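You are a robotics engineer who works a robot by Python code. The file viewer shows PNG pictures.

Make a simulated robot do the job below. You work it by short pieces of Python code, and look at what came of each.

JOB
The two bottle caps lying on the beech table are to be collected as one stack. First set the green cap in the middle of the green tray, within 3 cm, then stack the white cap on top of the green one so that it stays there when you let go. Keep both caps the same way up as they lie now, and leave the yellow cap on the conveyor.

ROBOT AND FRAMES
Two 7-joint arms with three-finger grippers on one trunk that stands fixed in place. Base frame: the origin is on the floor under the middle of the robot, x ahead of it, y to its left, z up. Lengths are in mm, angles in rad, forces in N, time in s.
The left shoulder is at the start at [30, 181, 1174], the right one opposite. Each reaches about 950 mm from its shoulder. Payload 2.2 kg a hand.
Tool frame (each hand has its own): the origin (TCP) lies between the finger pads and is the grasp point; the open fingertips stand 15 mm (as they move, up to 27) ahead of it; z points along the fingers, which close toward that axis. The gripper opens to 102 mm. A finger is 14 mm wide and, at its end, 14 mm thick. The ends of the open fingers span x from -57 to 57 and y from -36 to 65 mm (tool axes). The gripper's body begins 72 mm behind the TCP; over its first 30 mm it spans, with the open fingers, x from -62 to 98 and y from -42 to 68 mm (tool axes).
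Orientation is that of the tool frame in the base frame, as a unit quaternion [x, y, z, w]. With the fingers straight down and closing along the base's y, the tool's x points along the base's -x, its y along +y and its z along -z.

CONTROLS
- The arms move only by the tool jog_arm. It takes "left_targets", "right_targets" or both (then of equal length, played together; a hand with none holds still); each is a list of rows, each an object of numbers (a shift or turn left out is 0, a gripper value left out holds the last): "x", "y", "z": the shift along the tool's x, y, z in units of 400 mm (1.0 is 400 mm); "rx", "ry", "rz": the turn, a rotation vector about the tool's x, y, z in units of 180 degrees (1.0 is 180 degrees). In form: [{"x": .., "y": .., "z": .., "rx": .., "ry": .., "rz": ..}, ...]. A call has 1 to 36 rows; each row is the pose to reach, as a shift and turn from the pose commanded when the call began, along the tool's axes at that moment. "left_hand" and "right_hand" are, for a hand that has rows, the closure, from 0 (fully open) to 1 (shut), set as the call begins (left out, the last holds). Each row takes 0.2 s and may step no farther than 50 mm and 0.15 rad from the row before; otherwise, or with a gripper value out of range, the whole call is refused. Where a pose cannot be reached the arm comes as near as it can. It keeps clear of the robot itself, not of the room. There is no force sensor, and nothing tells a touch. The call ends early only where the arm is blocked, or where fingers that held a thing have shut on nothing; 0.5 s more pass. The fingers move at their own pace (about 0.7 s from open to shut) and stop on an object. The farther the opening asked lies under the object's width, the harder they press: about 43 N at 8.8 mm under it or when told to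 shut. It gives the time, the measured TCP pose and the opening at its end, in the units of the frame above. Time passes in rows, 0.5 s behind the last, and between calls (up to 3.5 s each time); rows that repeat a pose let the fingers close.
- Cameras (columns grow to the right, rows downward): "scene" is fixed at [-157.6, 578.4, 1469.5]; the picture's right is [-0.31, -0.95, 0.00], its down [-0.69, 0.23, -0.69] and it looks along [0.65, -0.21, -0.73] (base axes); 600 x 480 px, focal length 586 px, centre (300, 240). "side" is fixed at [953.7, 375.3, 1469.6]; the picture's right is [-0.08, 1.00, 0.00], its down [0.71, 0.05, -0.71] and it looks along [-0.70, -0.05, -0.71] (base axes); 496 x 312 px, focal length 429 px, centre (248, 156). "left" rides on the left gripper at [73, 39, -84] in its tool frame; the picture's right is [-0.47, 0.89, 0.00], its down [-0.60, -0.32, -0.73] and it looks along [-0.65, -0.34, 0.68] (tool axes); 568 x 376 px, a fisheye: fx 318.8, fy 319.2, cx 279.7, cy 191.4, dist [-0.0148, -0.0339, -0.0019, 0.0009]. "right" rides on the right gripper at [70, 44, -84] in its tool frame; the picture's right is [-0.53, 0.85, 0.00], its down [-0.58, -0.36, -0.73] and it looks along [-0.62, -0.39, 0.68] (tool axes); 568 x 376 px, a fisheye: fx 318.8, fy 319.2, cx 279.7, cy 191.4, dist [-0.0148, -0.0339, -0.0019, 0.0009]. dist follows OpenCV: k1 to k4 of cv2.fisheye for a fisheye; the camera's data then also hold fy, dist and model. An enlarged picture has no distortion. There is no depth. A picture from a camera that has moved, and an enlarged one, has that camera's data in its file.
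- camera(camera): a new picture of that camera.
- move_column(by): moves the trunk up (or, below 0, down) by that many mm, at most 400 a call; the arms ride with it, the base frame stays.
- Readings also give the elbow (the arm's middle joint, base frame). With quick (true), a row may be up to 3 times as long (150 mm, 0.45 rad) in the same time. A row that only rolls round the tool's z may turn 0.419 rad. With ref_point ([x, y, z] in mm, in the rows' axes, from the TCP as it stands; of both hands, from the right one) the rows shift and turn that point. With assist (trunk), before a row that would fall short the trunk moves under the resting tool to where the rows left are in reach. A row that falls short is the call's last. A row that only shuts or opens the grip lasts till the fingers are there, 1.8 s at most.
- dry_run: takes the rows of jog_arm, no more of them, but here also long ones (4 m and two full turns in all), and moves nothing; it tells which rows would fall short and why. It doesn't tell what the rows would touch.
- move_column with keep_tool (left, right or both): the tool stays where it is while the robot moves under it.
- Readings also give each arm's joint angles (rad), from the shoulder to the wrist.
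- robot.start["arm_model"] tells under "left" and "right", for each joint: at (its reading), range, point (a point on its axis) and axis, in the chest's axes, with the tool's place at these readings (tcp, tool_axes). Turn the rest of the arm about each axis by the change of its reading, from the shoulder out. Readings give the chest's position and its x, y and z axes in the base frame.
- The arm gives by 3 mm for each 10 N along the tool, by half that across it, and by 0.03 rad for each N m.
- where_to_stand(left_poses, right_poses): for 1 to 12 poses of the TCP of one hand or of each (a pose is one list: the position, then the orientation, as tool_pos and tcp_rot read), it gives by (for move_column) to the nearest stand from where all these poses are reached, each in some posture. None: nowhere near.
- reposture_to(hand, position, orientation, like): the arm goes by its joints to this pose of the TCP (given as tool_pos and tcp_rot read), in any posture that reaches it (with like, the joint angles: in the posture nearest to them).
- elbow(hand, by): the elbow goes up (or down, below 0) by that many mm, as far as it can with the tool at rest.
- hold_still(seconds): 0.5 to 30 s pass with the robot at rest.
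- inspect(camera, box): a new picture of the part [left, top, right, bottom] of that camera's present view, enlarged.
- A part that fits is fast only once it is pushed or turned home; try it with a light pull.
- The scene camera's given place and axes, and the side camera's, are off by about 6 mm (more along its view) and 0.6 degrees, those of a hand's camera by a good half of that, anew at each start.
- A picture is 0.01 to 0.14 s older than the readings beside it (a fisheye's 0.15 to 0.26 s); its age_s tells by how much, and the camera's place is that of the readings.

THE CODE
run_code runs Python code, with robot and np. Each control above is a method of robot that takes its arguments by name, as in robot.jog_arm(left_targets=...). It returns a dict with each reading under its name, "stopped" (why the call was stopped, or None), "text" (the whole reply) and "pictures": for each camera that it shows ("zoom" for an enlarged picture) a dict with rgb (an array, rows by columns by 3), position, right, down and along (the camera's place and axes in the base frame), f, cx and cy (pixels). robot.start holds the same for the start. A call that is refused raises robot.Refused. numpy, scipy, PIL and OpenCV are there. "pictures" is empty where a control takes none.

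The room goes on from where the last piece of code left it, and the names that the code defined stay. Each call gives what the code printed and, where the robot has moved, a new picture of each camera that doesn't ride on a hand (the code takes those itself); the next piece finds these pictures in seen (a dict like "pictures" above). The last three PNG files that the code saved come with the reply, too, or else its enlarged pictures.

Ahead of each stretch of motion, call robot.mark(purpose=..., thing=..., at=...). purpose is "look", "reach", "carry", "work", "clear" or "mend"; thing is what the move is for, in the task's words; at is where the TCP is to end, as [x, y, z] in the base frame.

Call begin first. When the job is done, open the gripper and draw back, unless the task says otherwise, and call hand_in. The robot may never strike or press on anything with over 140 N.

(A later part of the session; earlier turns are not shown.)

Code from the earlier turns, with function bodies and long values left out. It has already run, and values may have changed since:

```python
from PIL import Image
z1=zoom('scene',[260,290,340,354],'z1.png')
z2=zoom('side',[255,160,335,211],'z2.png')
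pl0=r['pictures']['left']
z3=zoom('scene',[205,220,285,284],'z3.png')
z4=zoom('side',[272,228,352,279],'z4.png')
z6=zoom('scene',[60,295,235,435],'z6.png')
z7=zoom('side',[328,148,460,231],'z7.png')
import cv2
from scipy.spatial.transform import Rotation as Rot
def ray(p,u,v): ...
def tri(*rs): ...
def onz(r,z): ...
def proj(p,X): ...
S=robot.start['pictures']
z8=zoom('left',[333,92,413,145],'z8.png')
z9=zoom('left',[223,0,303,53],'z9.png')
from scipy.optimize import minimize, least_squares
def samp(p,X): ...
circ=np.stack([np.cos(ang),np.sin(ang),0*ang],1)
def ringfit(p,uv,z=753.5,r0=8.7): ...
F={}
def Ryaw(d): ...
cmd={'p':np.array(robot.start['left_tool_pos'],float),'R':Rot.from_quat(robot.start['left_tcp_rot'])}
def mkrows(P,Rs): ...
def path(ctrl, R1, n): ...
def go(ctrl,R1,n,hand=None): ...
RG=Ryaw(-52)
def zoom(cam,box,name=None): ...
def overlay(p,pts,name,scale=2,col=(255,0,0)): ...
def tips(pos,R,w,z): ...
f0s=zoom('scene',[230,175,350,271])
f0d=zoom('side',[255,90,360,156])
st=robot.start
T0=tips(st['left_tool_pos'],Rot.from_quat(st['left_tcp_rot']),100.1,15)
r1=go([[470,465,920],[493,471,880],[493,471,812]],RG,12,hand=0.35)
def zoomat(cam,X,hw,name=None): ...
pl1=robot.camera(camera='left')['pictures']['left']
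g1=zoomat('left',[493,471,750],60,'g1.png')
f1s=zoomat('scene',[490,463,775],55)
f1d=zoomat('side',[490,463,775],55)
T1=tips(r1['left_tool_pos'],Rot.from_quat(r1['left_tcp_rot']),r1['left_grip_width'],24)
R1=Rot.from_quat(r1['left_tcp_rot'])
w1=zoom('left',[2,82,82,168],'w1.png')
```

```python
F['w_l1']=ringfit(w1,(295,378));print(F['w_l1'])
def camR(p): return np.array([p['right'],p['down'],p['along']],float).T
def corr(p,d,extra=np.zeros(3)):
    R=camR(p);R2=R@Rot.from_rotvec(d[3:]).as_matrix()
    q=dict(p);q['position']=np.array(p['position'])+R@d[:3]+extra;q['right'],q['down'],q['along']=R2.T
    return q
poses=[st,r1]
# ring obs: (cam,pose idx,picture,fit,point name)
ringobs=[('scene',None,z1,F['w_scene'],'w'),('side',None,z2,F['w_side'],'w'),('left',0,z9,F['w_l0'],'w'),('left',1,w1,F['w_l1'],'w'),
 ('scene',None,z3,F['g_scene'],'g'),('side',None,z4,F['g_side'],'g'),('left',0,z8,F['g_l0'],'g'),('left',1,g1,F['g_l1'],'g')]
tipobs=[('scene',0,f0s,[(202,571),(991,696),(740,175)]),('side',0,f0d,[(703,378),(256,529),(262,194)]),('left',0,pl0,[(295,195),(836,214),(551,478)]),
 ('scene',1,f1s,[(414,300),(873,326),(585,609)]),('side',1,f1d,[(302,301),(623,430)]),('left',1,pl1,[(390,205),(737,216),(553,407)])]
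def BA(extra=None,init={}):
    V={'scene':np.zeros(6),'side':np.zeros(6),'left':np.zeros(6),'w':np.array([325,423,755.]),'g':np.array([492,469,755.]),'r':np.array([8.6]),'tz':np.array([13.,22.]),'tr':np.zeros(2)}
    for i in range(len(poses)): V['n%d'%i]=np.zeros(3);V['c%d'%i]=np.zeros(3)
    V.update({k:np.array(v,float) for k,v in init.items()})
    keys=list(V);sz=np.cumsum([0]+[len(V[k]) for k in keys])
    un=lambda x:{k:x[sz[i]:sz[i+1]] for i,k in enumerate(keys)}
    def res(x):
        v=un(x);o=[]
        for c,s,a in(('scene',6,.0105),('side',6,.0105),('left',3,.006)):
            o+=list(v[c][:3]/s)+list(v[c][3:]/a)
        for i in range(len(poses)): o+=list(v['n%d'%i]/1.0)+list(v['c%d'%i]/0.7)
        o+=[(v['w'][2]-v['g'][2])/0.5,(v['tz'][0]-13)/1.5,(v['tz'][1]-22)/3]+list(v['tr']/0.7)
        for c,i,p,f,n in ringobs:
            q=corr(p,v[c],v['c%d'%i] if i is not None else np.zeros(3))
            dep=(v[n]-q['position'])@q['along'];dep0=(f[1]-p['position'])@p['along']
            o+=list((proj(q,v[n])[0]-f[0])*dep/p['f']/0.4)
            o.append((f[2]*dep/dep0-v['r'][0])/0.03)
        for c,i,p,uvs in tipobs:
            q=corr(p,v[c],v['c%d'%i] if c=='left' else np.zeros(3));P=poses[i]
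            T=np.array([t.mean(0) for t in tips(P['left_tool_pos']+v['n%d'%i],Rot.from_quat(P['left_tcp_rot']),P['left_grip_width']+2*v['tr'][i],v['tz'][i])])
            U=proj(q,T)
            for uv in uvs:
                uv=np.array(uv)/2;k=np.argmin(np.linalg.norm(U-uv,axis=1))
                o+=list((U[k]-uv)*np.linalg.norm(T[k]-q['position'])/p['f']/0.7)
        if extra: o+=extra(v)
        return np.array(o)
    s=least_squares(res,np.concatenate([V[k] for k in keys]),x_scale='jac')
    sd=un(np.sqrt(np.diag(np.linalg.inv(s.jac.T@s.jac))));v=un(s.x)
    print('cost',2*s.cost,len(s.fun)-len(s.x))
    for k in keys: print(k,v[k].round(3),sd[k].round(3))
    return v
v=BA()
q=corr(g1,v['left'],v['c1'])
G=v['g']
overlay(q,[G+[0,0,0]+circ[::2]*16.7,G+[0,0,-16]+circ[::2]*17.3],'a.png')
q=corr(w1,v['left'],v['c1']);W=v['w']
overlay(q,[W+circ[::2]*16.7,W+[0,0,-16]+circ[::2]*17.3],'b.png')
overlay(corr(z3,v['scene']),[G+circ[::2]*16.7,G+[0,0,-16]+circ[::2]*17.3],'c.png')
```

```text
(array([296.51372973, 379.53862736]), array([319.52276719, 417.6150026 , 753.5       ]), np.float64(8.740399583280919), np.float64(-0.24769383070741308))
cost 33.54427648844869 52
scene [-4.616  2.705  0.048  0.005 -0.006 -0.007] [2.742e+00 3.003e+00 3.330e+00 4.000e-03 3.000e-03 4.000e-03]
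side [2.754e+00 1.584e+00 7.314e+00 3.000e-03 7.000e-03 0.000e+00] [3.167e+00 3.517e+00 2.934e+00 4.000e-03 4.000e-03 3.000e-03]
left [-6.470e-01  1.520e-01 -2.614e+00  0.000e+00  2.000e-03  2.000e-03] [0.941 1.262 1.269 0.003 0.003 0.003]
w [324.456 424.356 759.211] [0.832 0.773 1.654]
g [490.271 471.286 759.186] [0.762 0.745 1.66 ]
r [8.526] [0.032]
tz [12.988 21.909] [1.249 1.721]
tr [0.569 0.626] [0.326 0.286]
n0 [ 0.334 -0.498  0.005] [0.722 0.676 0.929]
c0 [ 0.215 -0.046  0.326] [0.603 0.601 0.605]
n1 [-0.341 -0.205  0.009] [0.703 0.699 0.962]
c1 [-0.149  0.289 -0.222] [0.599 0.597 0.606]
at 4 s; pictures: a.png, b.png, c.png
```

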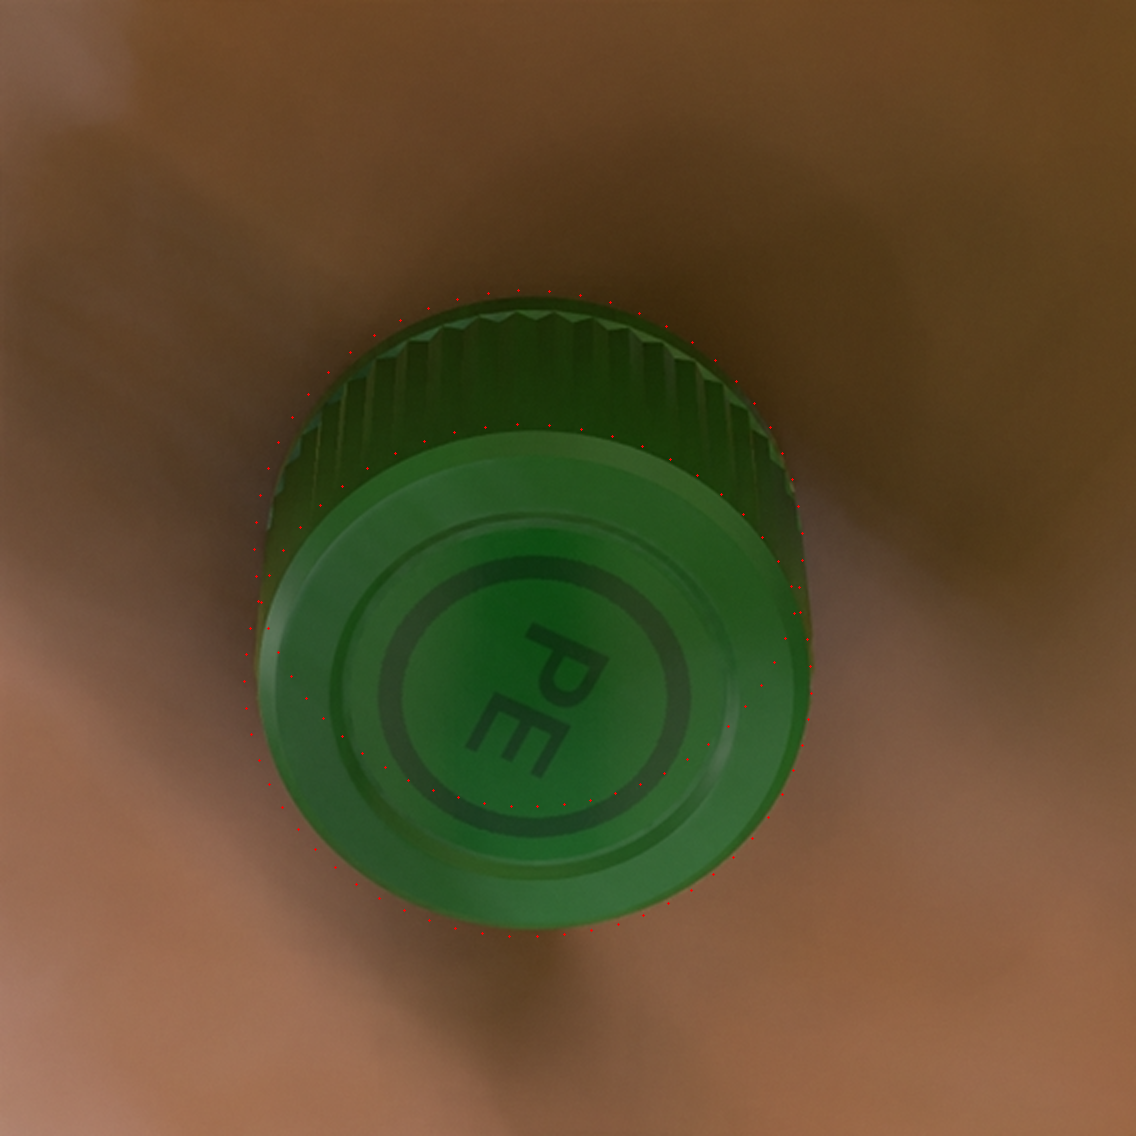

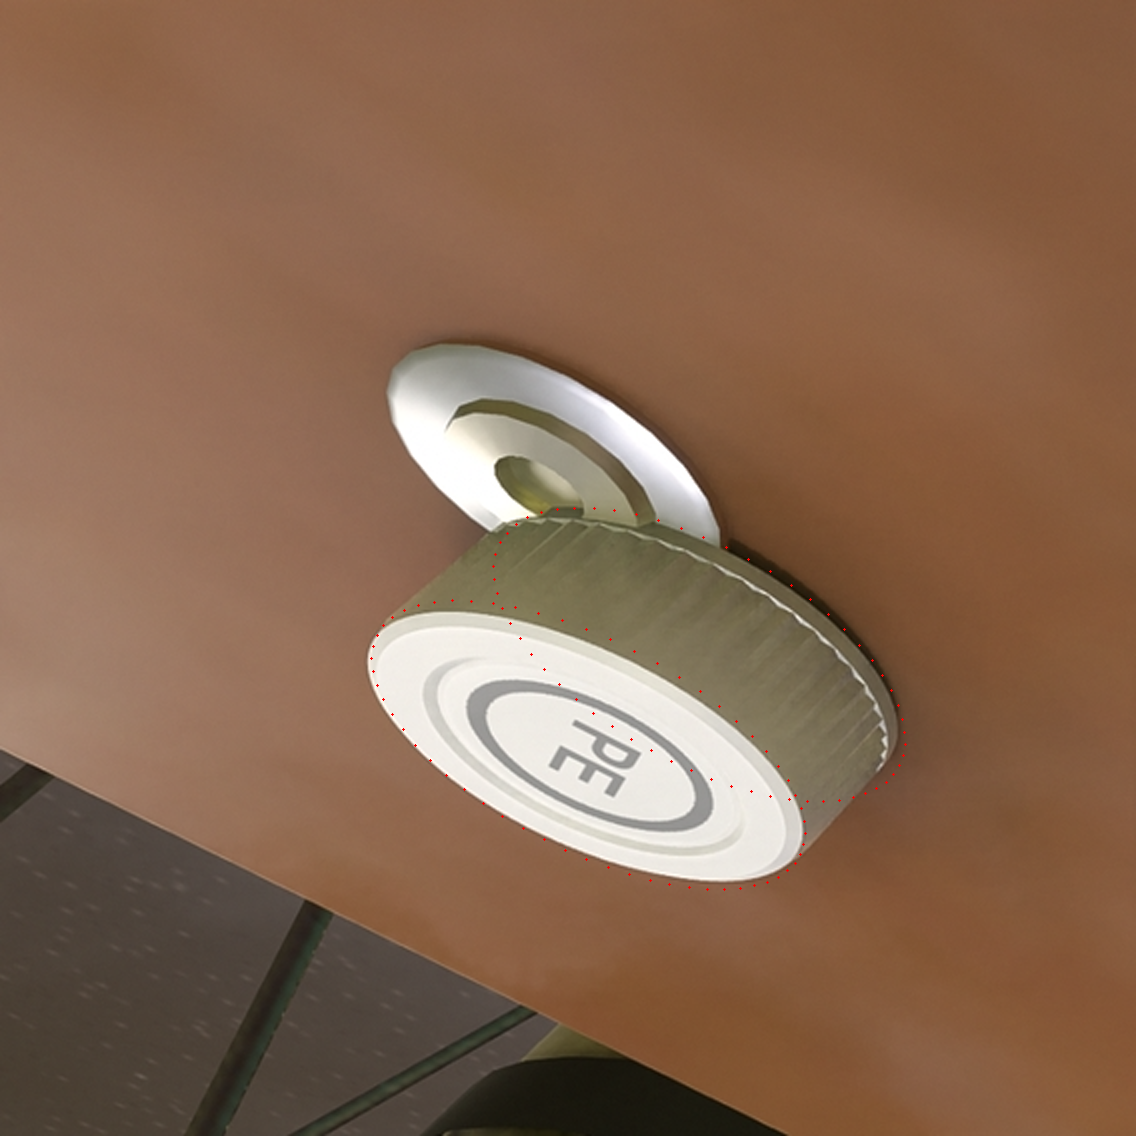

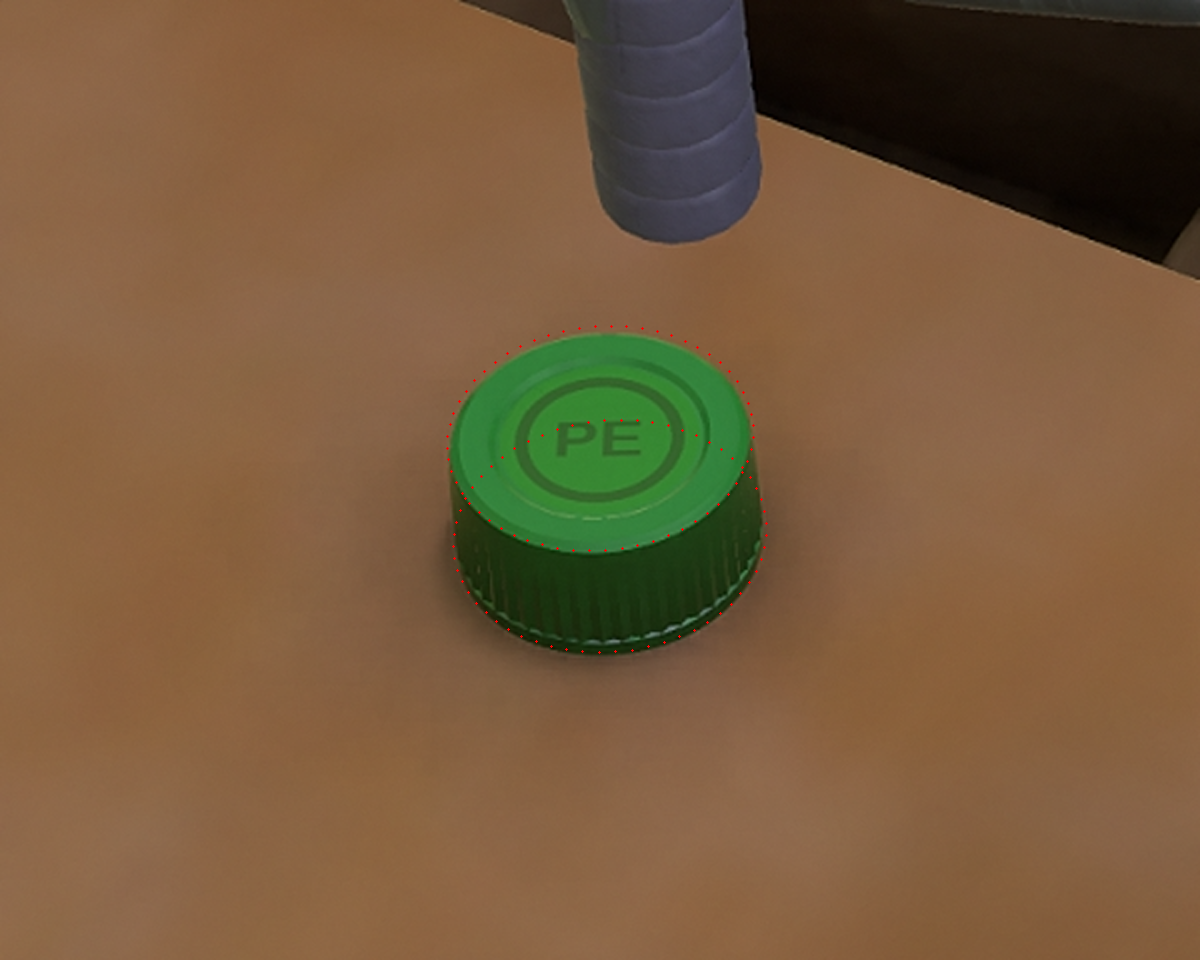

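```python
cmd['p']=np.array([492.0,469.0,813.0])
robot.mark(purpose='reach',thing='green cap',at=[490.3,471.3,773])
r2=go([[490.3,471.3,795],[490.3,471.3,773]],RG,4)
r3=robot.jog_arm(left_targets=[{'z':0.0}],left_hand=0.73)
print(r3['stopped'],r3['time'],r3['left_tool_pos'],r3['left_tcp_rot'],r3['left_grip_width'])
pl3=robot.camera(camera='left')['pictures']['left'];print(pl3['position'])
g3=zoomat('left',[490.3,471.3,755],80,'a.png')
f3s=zoomat('scene',[490,463,765],45,'b.png');f3d=zoomat('side',[490,463,765],45,'c.png')
```

```text
stopped None t 4.9 [491.2, 471.0, 772.7] [0.439, 0.898, 0.001, 0.0] 63.9 cmd [490.3 471.3 773. ] [ 0.438  0.899  0.    -0.   ]
None 6.3 [491.7, 471.3, 772.4] [0.438, 0.899, 0.0, -0.001] 30.6
[477.8 553.6 855.9]
at 6 s; pictures: scene, side, a.png, b.png, c.png
```

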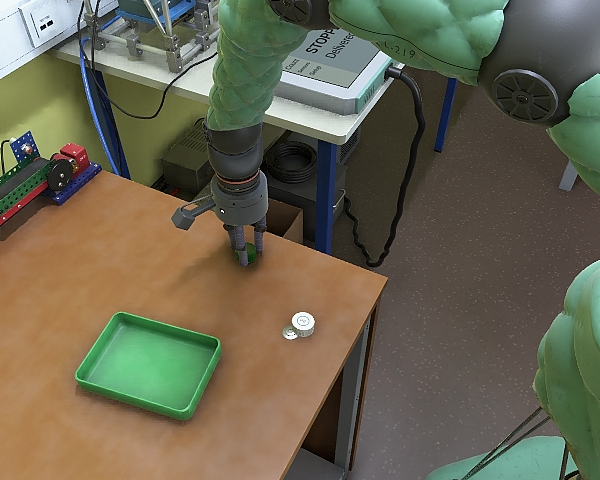

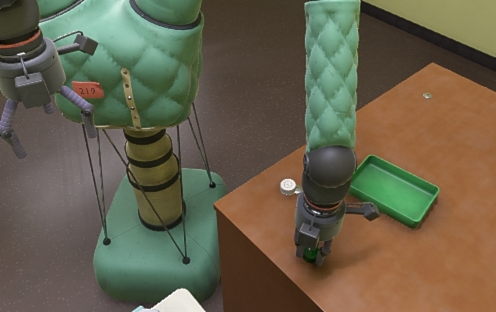

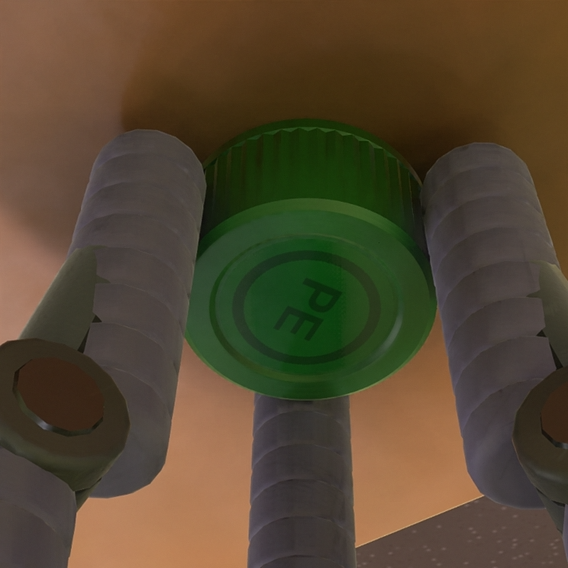

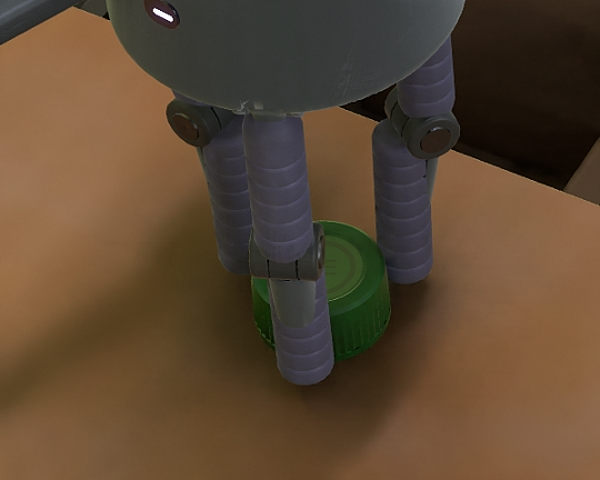

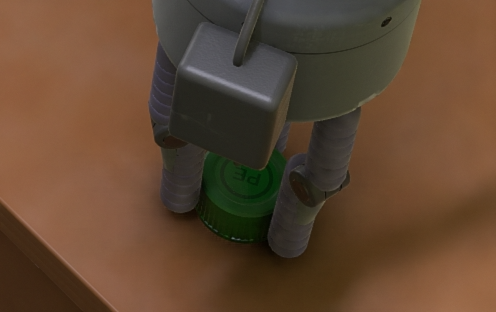

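```python
F['g_l3']=ringfit(g3,(307,306),756);print(F['g_l3'])
q=corr(g3,v['left']);f=F['g_l3'];dep0=(f[1]-g3['position'])@g3['along'];o,d=ray(q,*f[0]);X=o+d*(dep0*v['r'][0]/f[2])/(d@q['along']);print('green in hand',X,X-g3['position'])
inhand_g=X-g3['position']
s6=corr(z6,v['scene']);s7=corr(z7,v['side'])
C=[]
for a,b in [((197,60),(341,275)),((545,152),(69,128)),((432,398),(158,27)),((53,284),(417,154))]:
    t=tri(ray(s6,*a),ray(s7,*b));print('tray',t);C.append(t[0])
C=np.array(C);print(C.mean(0))
print('table corner',tri(ray(corr(S['scene'],v['scene']),387.5,278.5),ray(corr(S['side'],v['side']),214,204.5),ray(corr(pl0,v['left']),164,110)))
print('washer',tri(ray(corr(z1,v['scene']),229,310),ray(corr(z2,v['side']),261,172),ray(corr(w1,v['left']),269,245)))
t1=zoom('scene',[140,365,220,429],'a.png');t2=zoom('scene',[68,305,168,385],'b.png');t3=zoom('side',[338,150,418,201],'c.png')
```

```text
(array([306.62029663, 310.52822794]), array([492.8378753 , 470.34420317, 756.        ]), np.float64(8.506578774918761), np.float64(-0.13681981203614063))
green in hand [492.17065806 471.88101684 757.65534315] [ 14.37065806 -81.71898316 -98.24465685]
tray (array([413. , 682.4, 772. ]), [0.6, 0.6])
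tray (array([320.5, 549.3, 773.5]), [1.0, 1.0])
tray (array([228.7, 612.7, 769.3]), [1.2, 1.2])
tray (array([321.5, 746. , 769.5]), [0.7, 0.7])
[320.925 647.6   771.075]
table corner (array([375.3, 265.7, 739.6]), [0.7, 1.3, 1.0])
washer (array([321.6, 444.8, 746.1]), [0.4, 0.2, 0.5])
at 6 s; pictures: a.png, b.png, c.png
```

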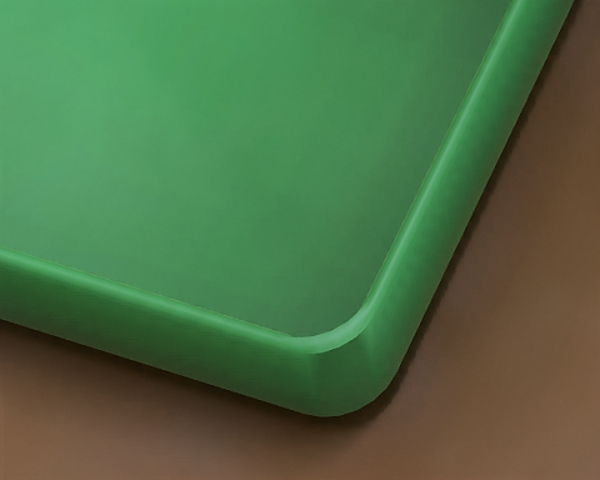

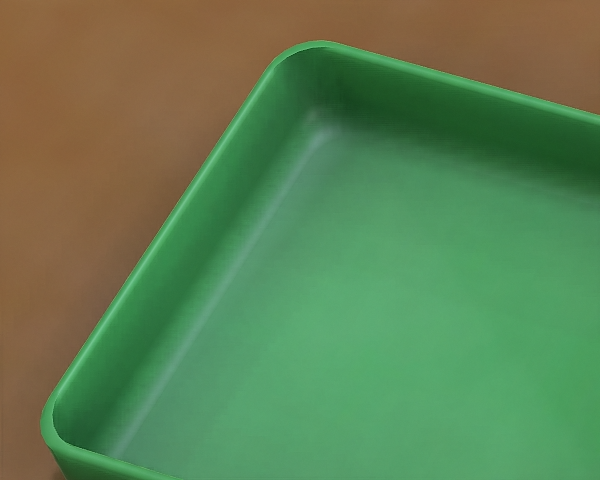

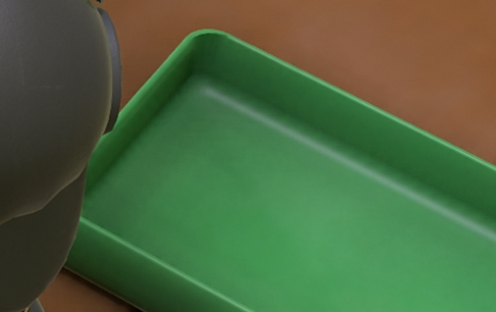

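```python
robot.mark(purpose='carry',thing='green cap',at=[321,648,775.5])
r4=go([[490.3,471.3,865],[321,648,895],[321,648,775.5]],RG,15)
pl4=robot.camera(camera='left')['pictures']['left'];print(pl4['position'])
g4=zoomat('left',[321,648,757.5],80,'a.png')
f4s=zoomat('scene',[321,640,765],45,'b.png');f4d=zoomat('side',[321,640,765],45,'c.png')
def loc(p,uv,z,cam='left'):
    f=ringfit(p,uv,z,8.55);q=corr(p,v[cam]);dep0=(f[1]-p['position'])@p['along'];o,d=ray(q,*f[0])
    return o+d*(dep0*v['r'][0]/f[2])/(d@q['along']),f
uv=proj(corr(g4,v['left']),g4['position']+inhand_g)[0]
X,F['g_l4']=loc(g4,uv,758.5);print(X,X-g4['position'],inhand_g,F['g_l4'],uv)
```

```text
stopped None t 9.7 [321.9, 648.7, 777.4] [0.438, 0.899, 0.0, 0.0] 30.6 cmd [321.  648.  775.5] [ 0.438  0.899 -0.     0.   ]
[306.7 730.8 861.7]
[321.52669525 649.12759099 763.66919268] [ 14.82669525 -81.67240901 -98.03080732] [ 14.37065806 -81.71898316 -98.24465685] (array([292.02848432, 324.77022639]), array([322.75253072, 644.64504334, 758.5       ]), np.float64(8.807189985085767), np.float64(-0.11044733143445154)) [288.44893749 323.39179357]
at 10 s; pictures: scene, side, a.png, b.png, c.png
```

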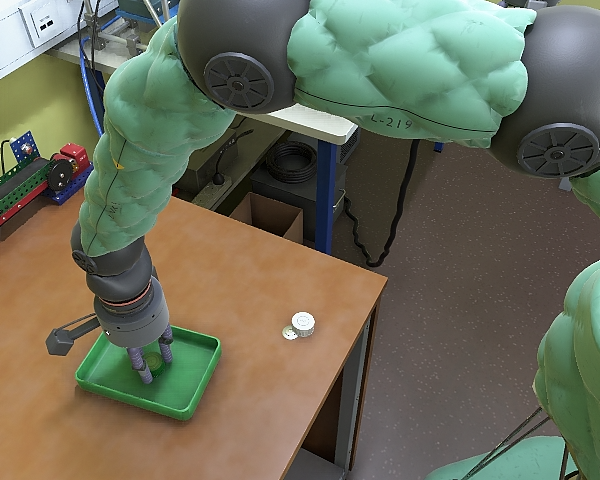

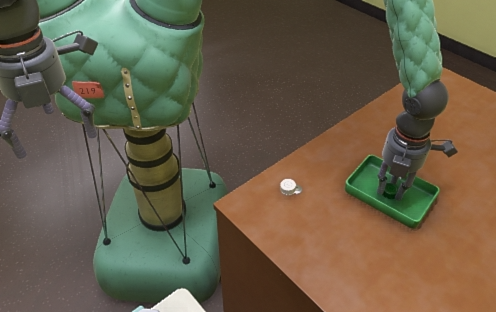

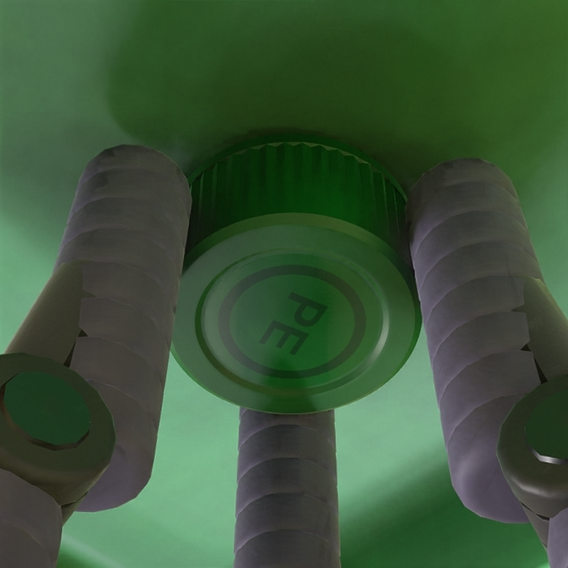

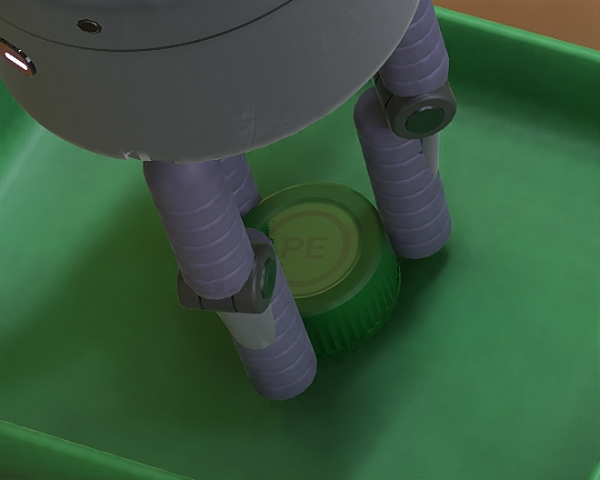

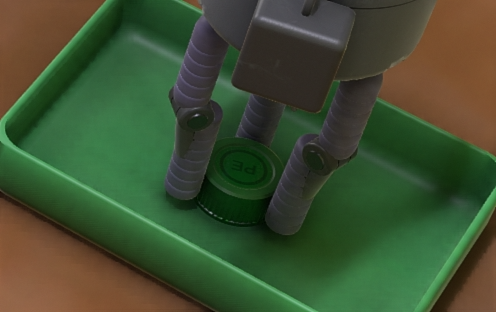

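```python
robot.mark(purpose='clear',thing='green cap',at=[321,648,776])
r5=robot.jog_arm(left_targets=[{'z':0.0}],left_hand=0.42)
print(r5['stopped'],r5['time'],r5['left_tool_pos'],r5['left_tcp_rot'],r5['left_grip_width'])
g5=zoomat('left',[321,648,760],80,'a.png');print(g5['position'])
f5s=zoomat('scene',[321,640,765],45,'b.png');f5d=zoomat('side',[321,640,765],45,'c.png')
uv=proj(corr(g5,v['left']),X)[0]
X5,F['g_l5']=loc(g5,uv,763);print(X5,X5-g5['position'],inhand_g,F['g_l5'],uv)
```

```text
None 10.5 [322.8, 647.4, 775.1] [0.438, 0.899, -0.001, 0.0] 57.5
[307.2 730.6 857.8]
[321.37621137 648.95622499 762.27949971] [ 14.17621137 -81.64377501 -95.52050029] [ 14.37065806 -81.71898316 -98.24465685] (array([292.24423679, 305.02660492]), array([321.7130202 , 649.45572064, 763.        ]), np.float64(8.298586156229495), np.float64(-0.11255087149606738)) [293.67576447 311.69083191]
at 11 s; pictures: scene, side, a.png, b.png, c.png
```

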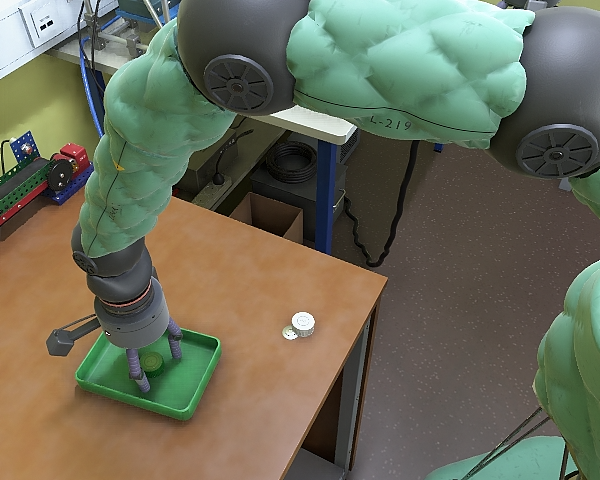

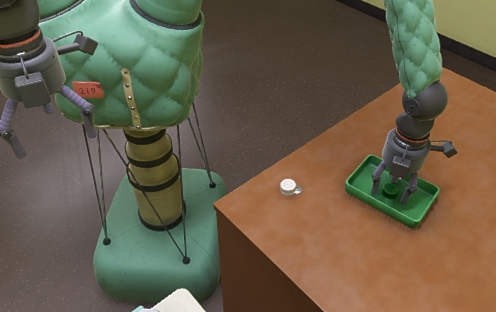

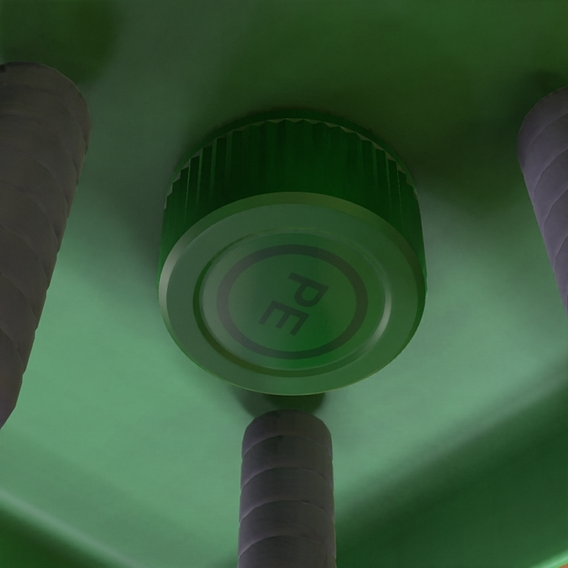

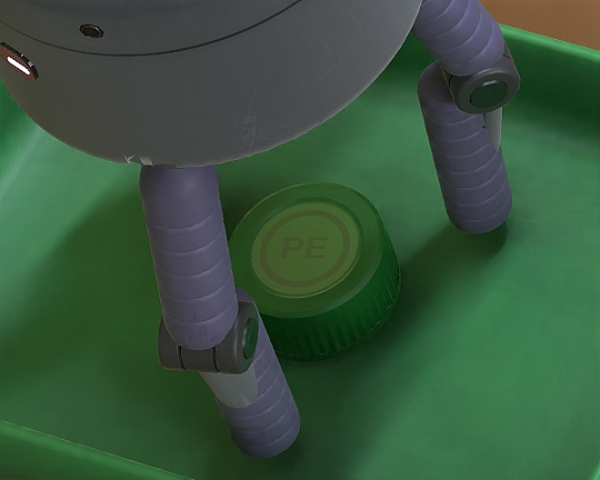

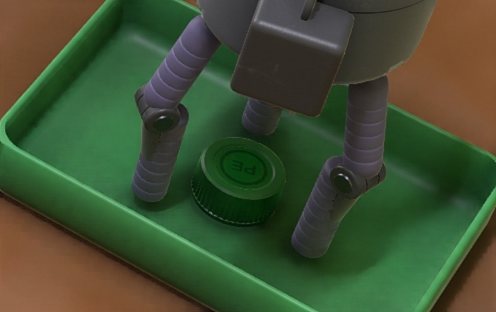

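```python
tgt=[323.6,424.4,773]
ctrl=[[321,648,830],[321,648,875],[323.6,424.4,865],[323.6,424.4,825],tgt]
P,_=path(ctrl,RG,15);print(P.round(1))
robot.mark(purpose='reach',thing='white cap',at=tgt)
r6=go(ctrl,RG,15)
w6=zoomat('left',[324.5,424.4,757],90,'a.png');print(w6['position'])
f6s=zoomat('scene',[324,416,765],45,'b.png');f6d=zoomat('side',[324,416,765],45,'c.png')
uv=proj(corr(w6,v['left']),v['w'])[0]
X6,F['w_l6']=loc(w6,uv,759);print(X6,X6-w6['position'],inhand_g,F['w_l6'],uv)
```

```text
[[321.  648.  778.9]
 [321.  647.7 789. ]
 [321.  645.2 805. ]
 [321.2 634.5 823.7]
 [321.4 612.9 838.5]
 [321.7 584.5 847.1]
 [322.1 552.9 850.6]
 [322.5 520.4 849.8]
 [322.8 489.  844.8]
 [323.2 460.9 835.3]
 [323.4 439.2 820.7]
 [323.6 427.7 802.4]
 [323.6 424.7 786.4]
 [323.6 424.4 776.4]
 [323.6 424.4 773. ]]
stopped None t 14.0 [324.2, 424.4, 773.2] [0.439, 0.899, -0.002, 0.001] 57.5 cmd [323.6 424.4 773. ] [ 0.438  0.899  0.    -0.   ]
[309.2 506.6 857.3]
[324.9310798  422.6623593  755.34155818] [  15.7310798   -83.9376407  -101.95844182] [ 14.37065806 -81.71898316 -98.24465685] (array([286.53194612, 302.48821986]), array([324.75077499, 425.50399638, 759.        ]), np.float64(8.070992751729577), np.float64(-0.3382001968043597)) [285.70941547 310.59954223]
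at 14 s; pictures: scene, side, a.png, b.png, c.png
```

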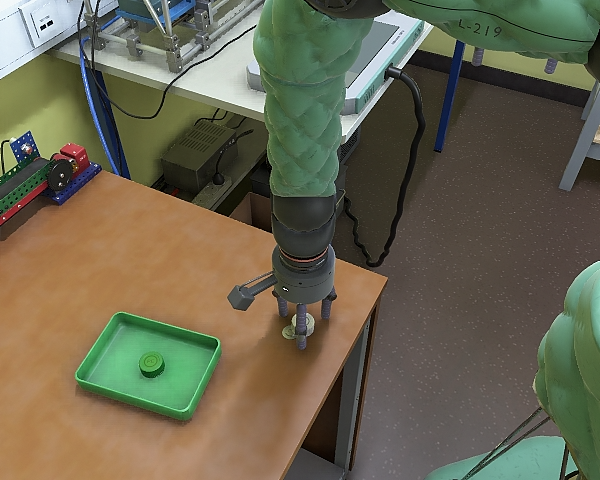

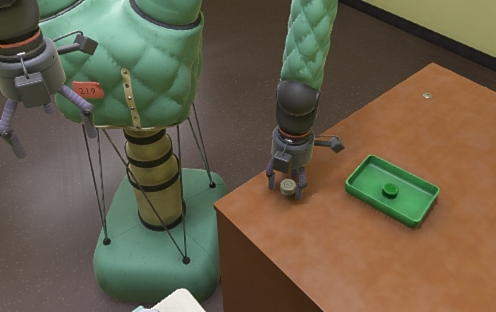

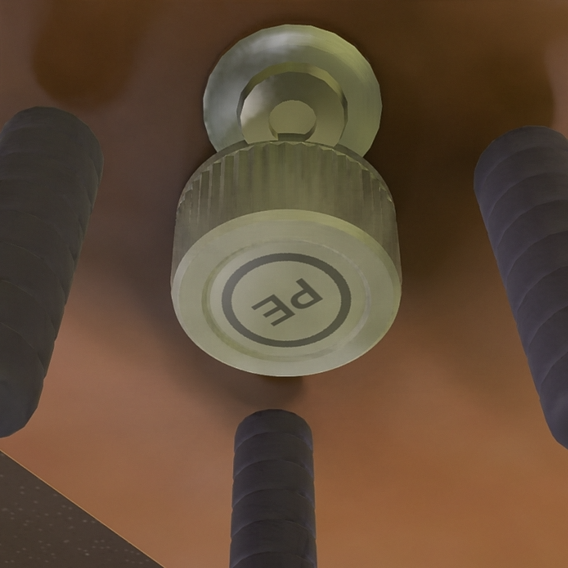

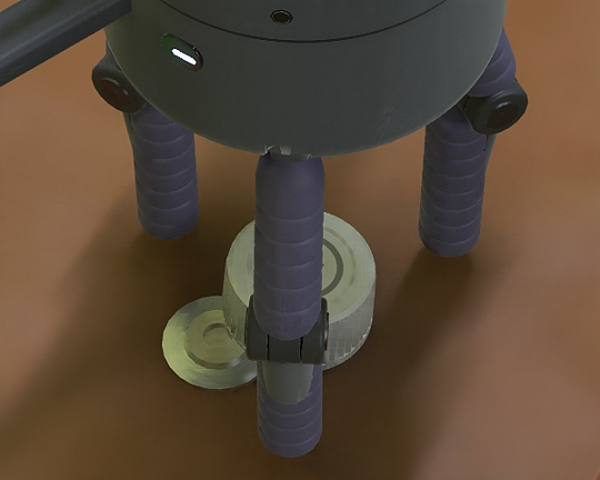

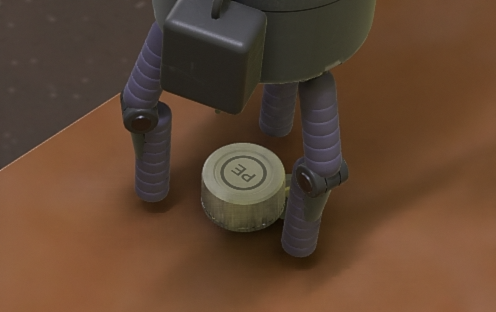

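```python
r7=robot.jog_arm(left_targets=[{'z':0.0}],left_hand=0.73)
print(r7['stopped'],r7['time'],r7['left_tool_pos'],r7['left_tcp_rot'],r7['left_grip_width'])
w7=zoomat('left',[324.5,424.4,757],80);print(w7['position'])
f7s=zoomat('scene',[324,416,765],45,'b.png');f7d=zoomat('side',[324,416,765],45)
uv=proj(corr(w7,v['left']),w7['position']+inhand_g)[0]
X7,F['w_l7']=loc(w7,uv,759);print(X7,X7-w7['position'],inhand_g,F['w_l7'],uv)
overlay(corr(w7,v['left']),[X7+circ[::3]*v['r'][0],X7+circ[::2]*16.3,X7+[0,0,-16]+circ[::2]*16.9],'a.png')
overlay(corr(g5,v['left']),[X5+circ[::3]*v['r'][0],X5+circ[::2]*16.3,X5+[0,0,-16]+circ[::2]*16.9],'c.png')
gs=zoomat('scene',[321,640,760],40);gd=zoomat('side',[321,640,760],40)
Fs=ringfit(gs,proj(corr(gs,v['scene']),X5)[0],758);Fd=ringfit(gd,proj(corr(gd,v['side']),X5)[0],758)
print(Fs,Fd);print('green now',tri(ray(corr(gs,v['scene']),*Fs[0]),ray(corr(gd,v['side']),*Fd[0])))
```

```text
None 15.2 [324.5, 424.8, 773.4] [0.439, 0.899, -0.002, 0.0] 30.8
[310.5 506.3 857.3]
[325.90027855 422.06546083 756.79553687] [  15.40027855  -84.23453917 -100.50446313] [ 14.37065806 -81.71898316 -98.24465685] (array([293.85339056, 314.43015731]), array([325.971594  , 423.74652671, 759.        ]), np.float64(8.186661118647912), np.float64(-0.33074787532692324)) [289.42419537 309.87303803]
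(array([305.55812859, 234.33976208]), array([322.63261569, 639.56609495, 758.        ]), np.float64(8.62723206863511), np.float64(-0.12623584549115335)) (array([249.58525057, 160.75415097]), array([321.42688979, 641.84685213, 758.        ]), np.float64(8.510009183495956), np.float64(-0.03268091871357801))
green now (array([322. , 647.9, 762.2]), [0.4, 0.4])
at 15 s; pictures: scene, side, b.png, a.png, c.png
```

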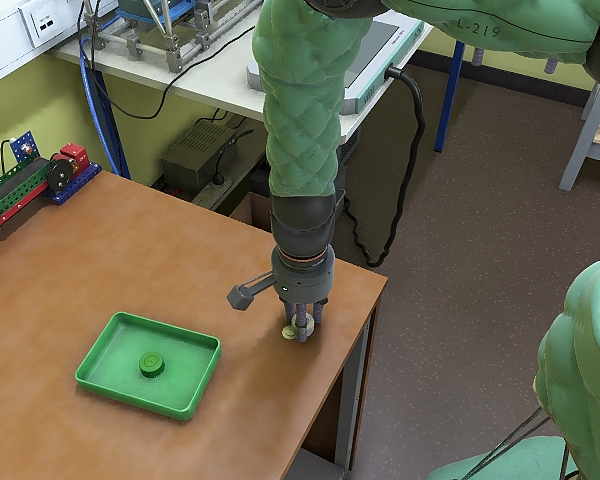

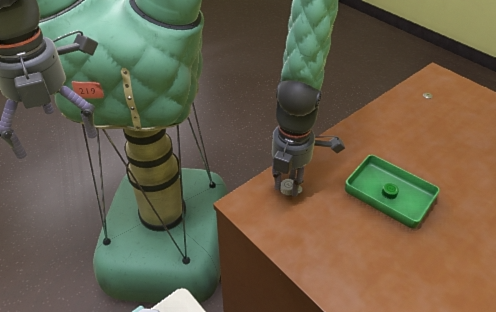

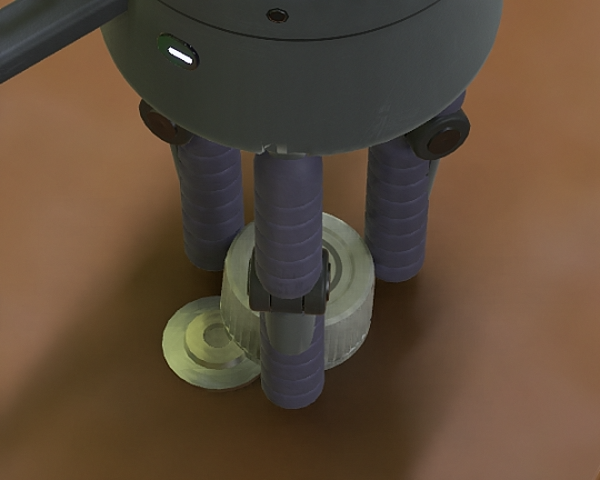

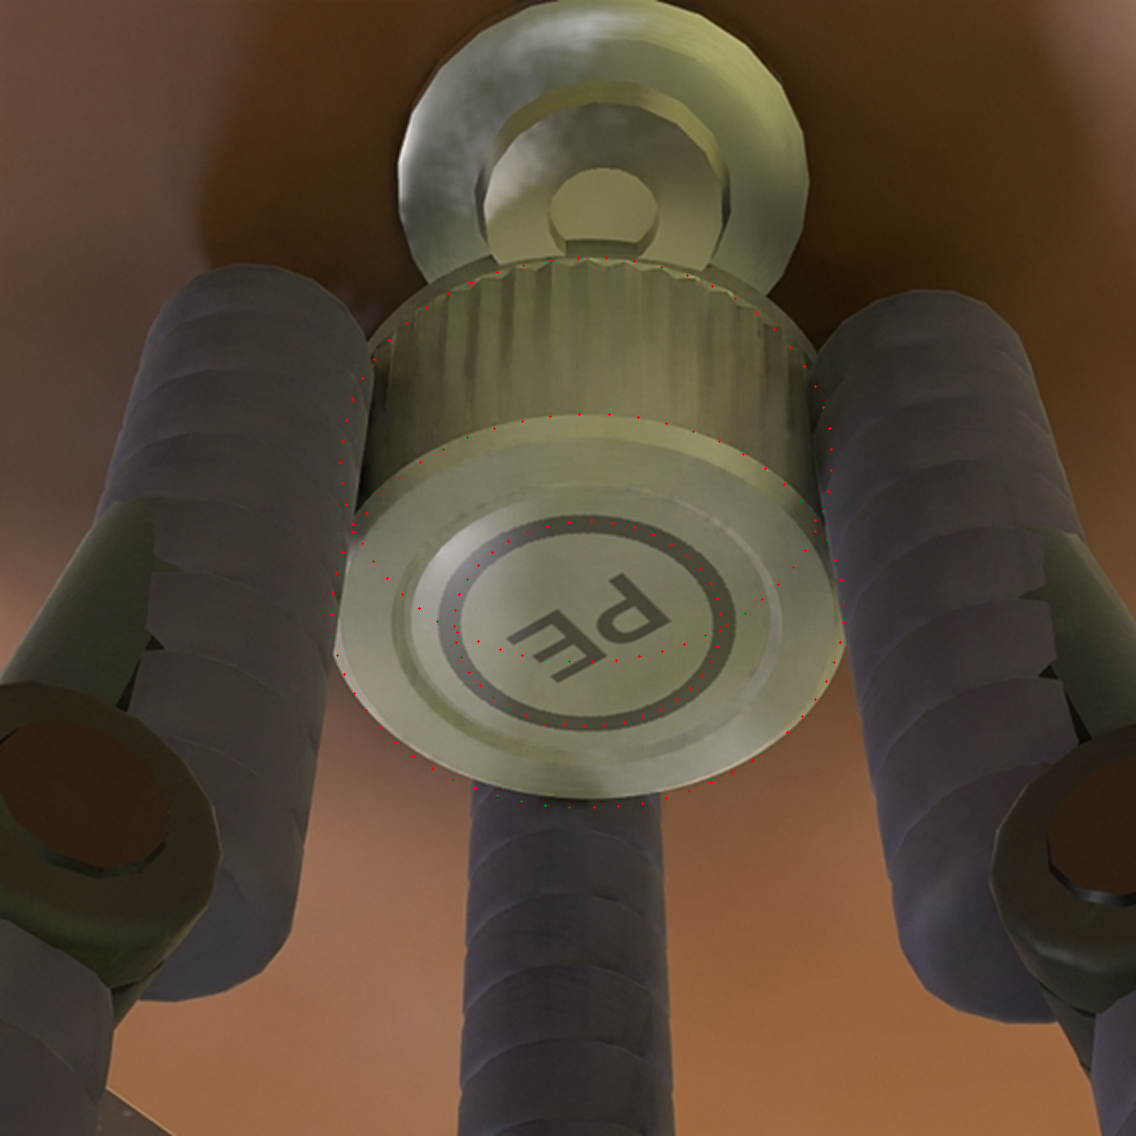

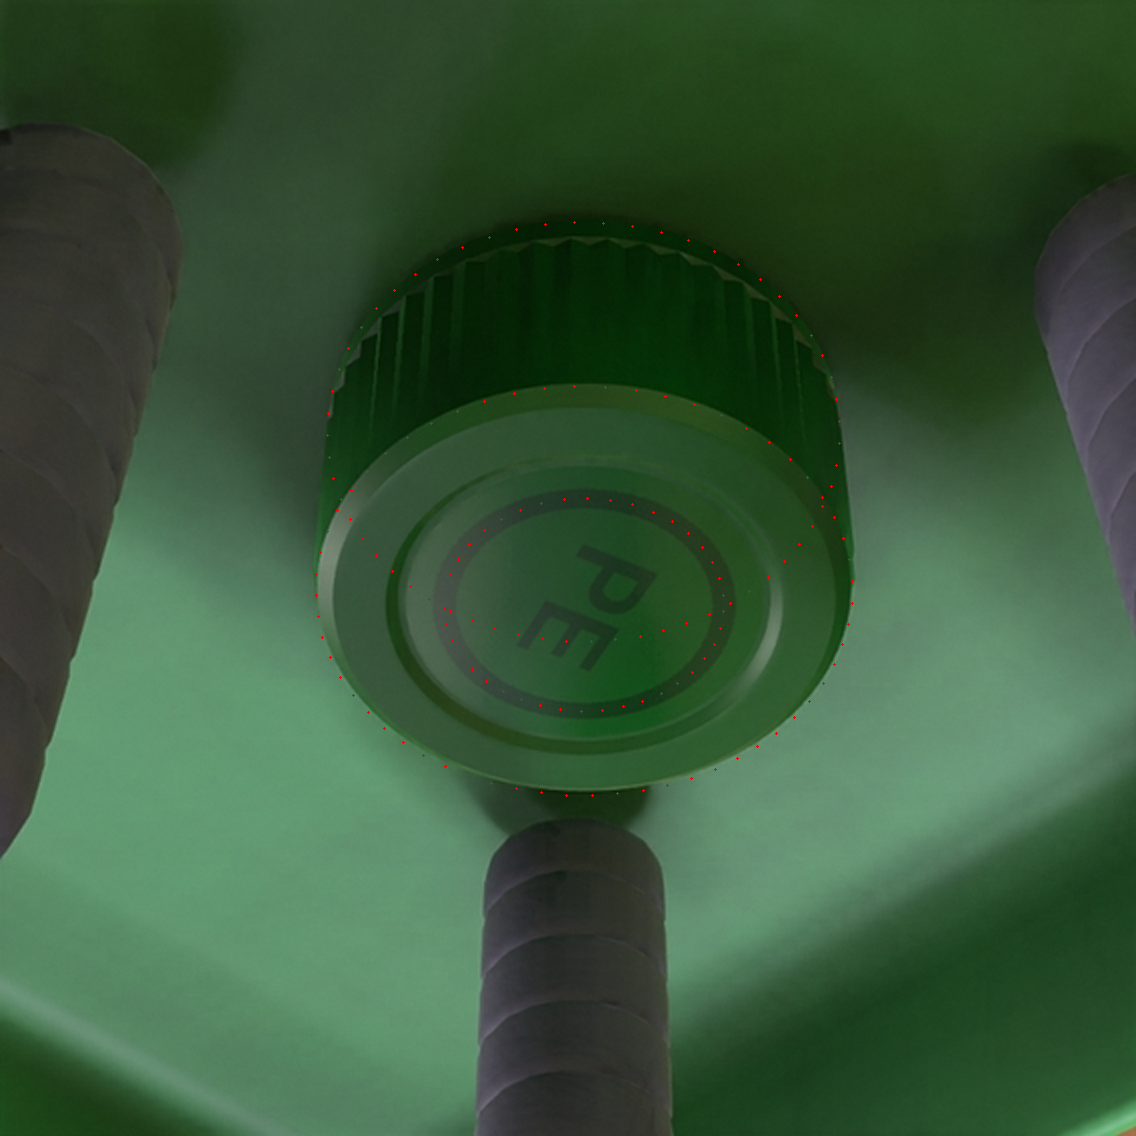

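```python
tgt=[321,648.3,795.0]
ctrl=[[323.6,424.4,820],[323.6,424.4,860],[321,648.3,880],[321,648.3,840],tgt]
robot.mark(purpose='carry',thing='white cap',at=tgt)
r8=go(ctrl,RG,16)
w8=zoomat('left',[321.5,648.5,772],85,'a.png');print(w8['position'])
f8s=zoomat('scene',[322,640,768],45,'b.png');f8d=zoomat('side',[322,641,768],42,'c.png')
uv=proj(corr(w8,v['left']),w8['position']+X7-w7['position'])[0]
X8,F['w_l8']=loc(w8,uv,779);print(X8,X8-w8['position'],F['w_l8'],uv)
```

```text
stopped None t 19.0 [321.0, 647.5, 794.5] [0.44, 0.898, -0.001, 0.0] 30.6 cmd [321.  648.3 795. ] [0.438 0.899 0.    0.   ]
[306.7 729.4 878.2]
[322.07487745 645.59417249 777.24767785] [  15.37487745  -83.80582751 -100.95232215] (array([285.6653961 , 345.09282652]), array([322.22166025, 646.89695441, 779.        ]), np.float64(8.224347600333278), np.float64(-0.33805812100612703)) [285.23434446 349.58090021]
at 19 s; pictures: scene, side, a.png, b.png, c.png
```

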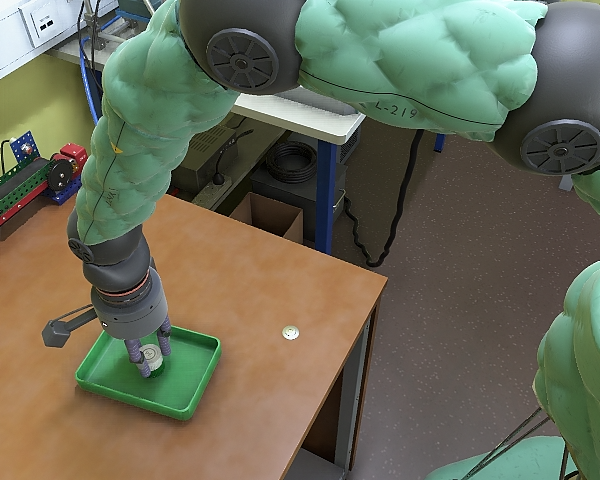

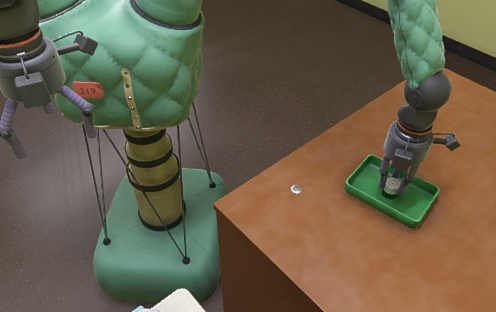

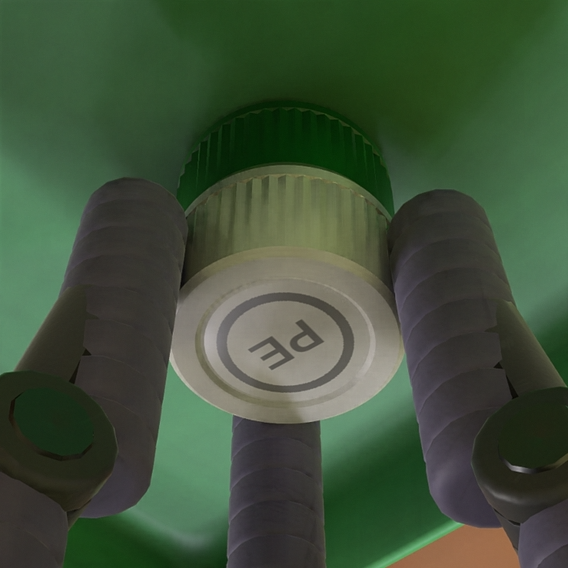

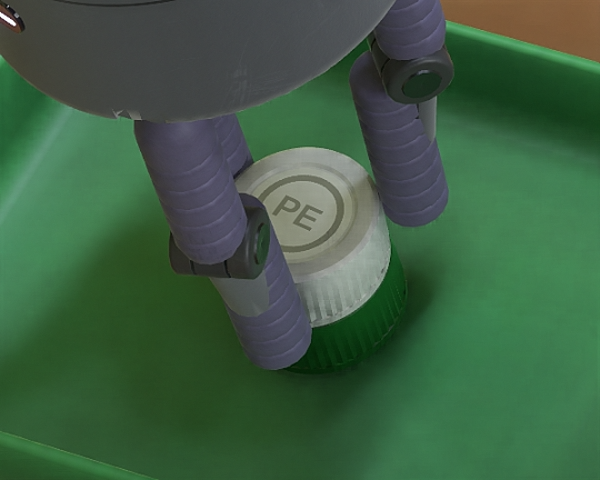

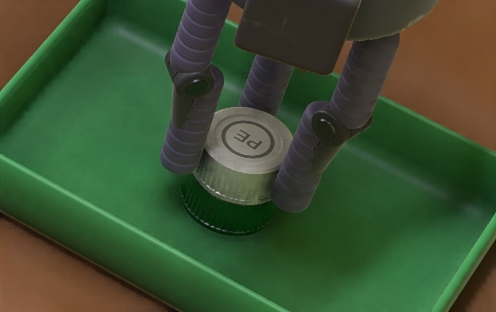

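```python
a=ringfit(f8s,(298,213),775);b=ringfit(f8d,(248,139),775);print(a,b)
Wn=tri(ray(corr(f8s,v['scene']),*a[0]),ray(corr(f8d,v['side']),*b[0]));print('white',Wn)
a5=ringfit(f5s,(305,248),758);b5=ringfit(f5d,(239,166),758)
print('green',tri(ray(corr(f5s,v['scene']),*a5[0]),ray(corr(f5d,v['side']),*b5[0])))
```

```text
(array([297.67431194, 213.63014267]), array([323.47988639, 639.16729737, 775.        ]), np.float64(8.661502080870358), np.float64(-0.21502976821724126)) (array([247.93965215, 139.3474417 ]), array([320.34309554, 639.59863764, 775.        ]), np.float64(8.675977767809675), np.float64(-0.25934048030301093))
white (array([321.9, 646.4, 779.9]), [0.7, 0.7])
green (array([321.7, 646.8, 762.2]), [0.7, 0.7])
at 19 s; pictures: none, as the robot has not moved
```

```python
robot.mark(purpose='clear',thing='white cap',at=[321,648.3,925])
r9=robot.jog_arm(left_targets=[{'z':0.0}],left_hand=0.40)
print(r9['stopped'],r9['time'],r9['left_tool_pos'],r9['left_grip_width'])
if r9['left_grip_width']>50:
    r10=go([[321,648.3,925]],RG,7,hand=0.0)
    e1=zoomat('scene',[322,640,768],45,'a.png');e2=zoomat('side',[322,641,768],60,'b.png')
    e3=zoom('scene',[0,120,150,240],'c.png')
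```

```text
None 20.0 [321.1, 648.1, 793.3] 59.6
stopped None t 21.9 [321.8, 647.1, 924.0] [0.44, 0.898, -0.002, -0.001] 99.4 cmd [321.  648.3 925. ] [ 0.438  0.899  0.    -0.   ]
at 22 s; pictures: scene, side, a.png, b.png, c.png
```

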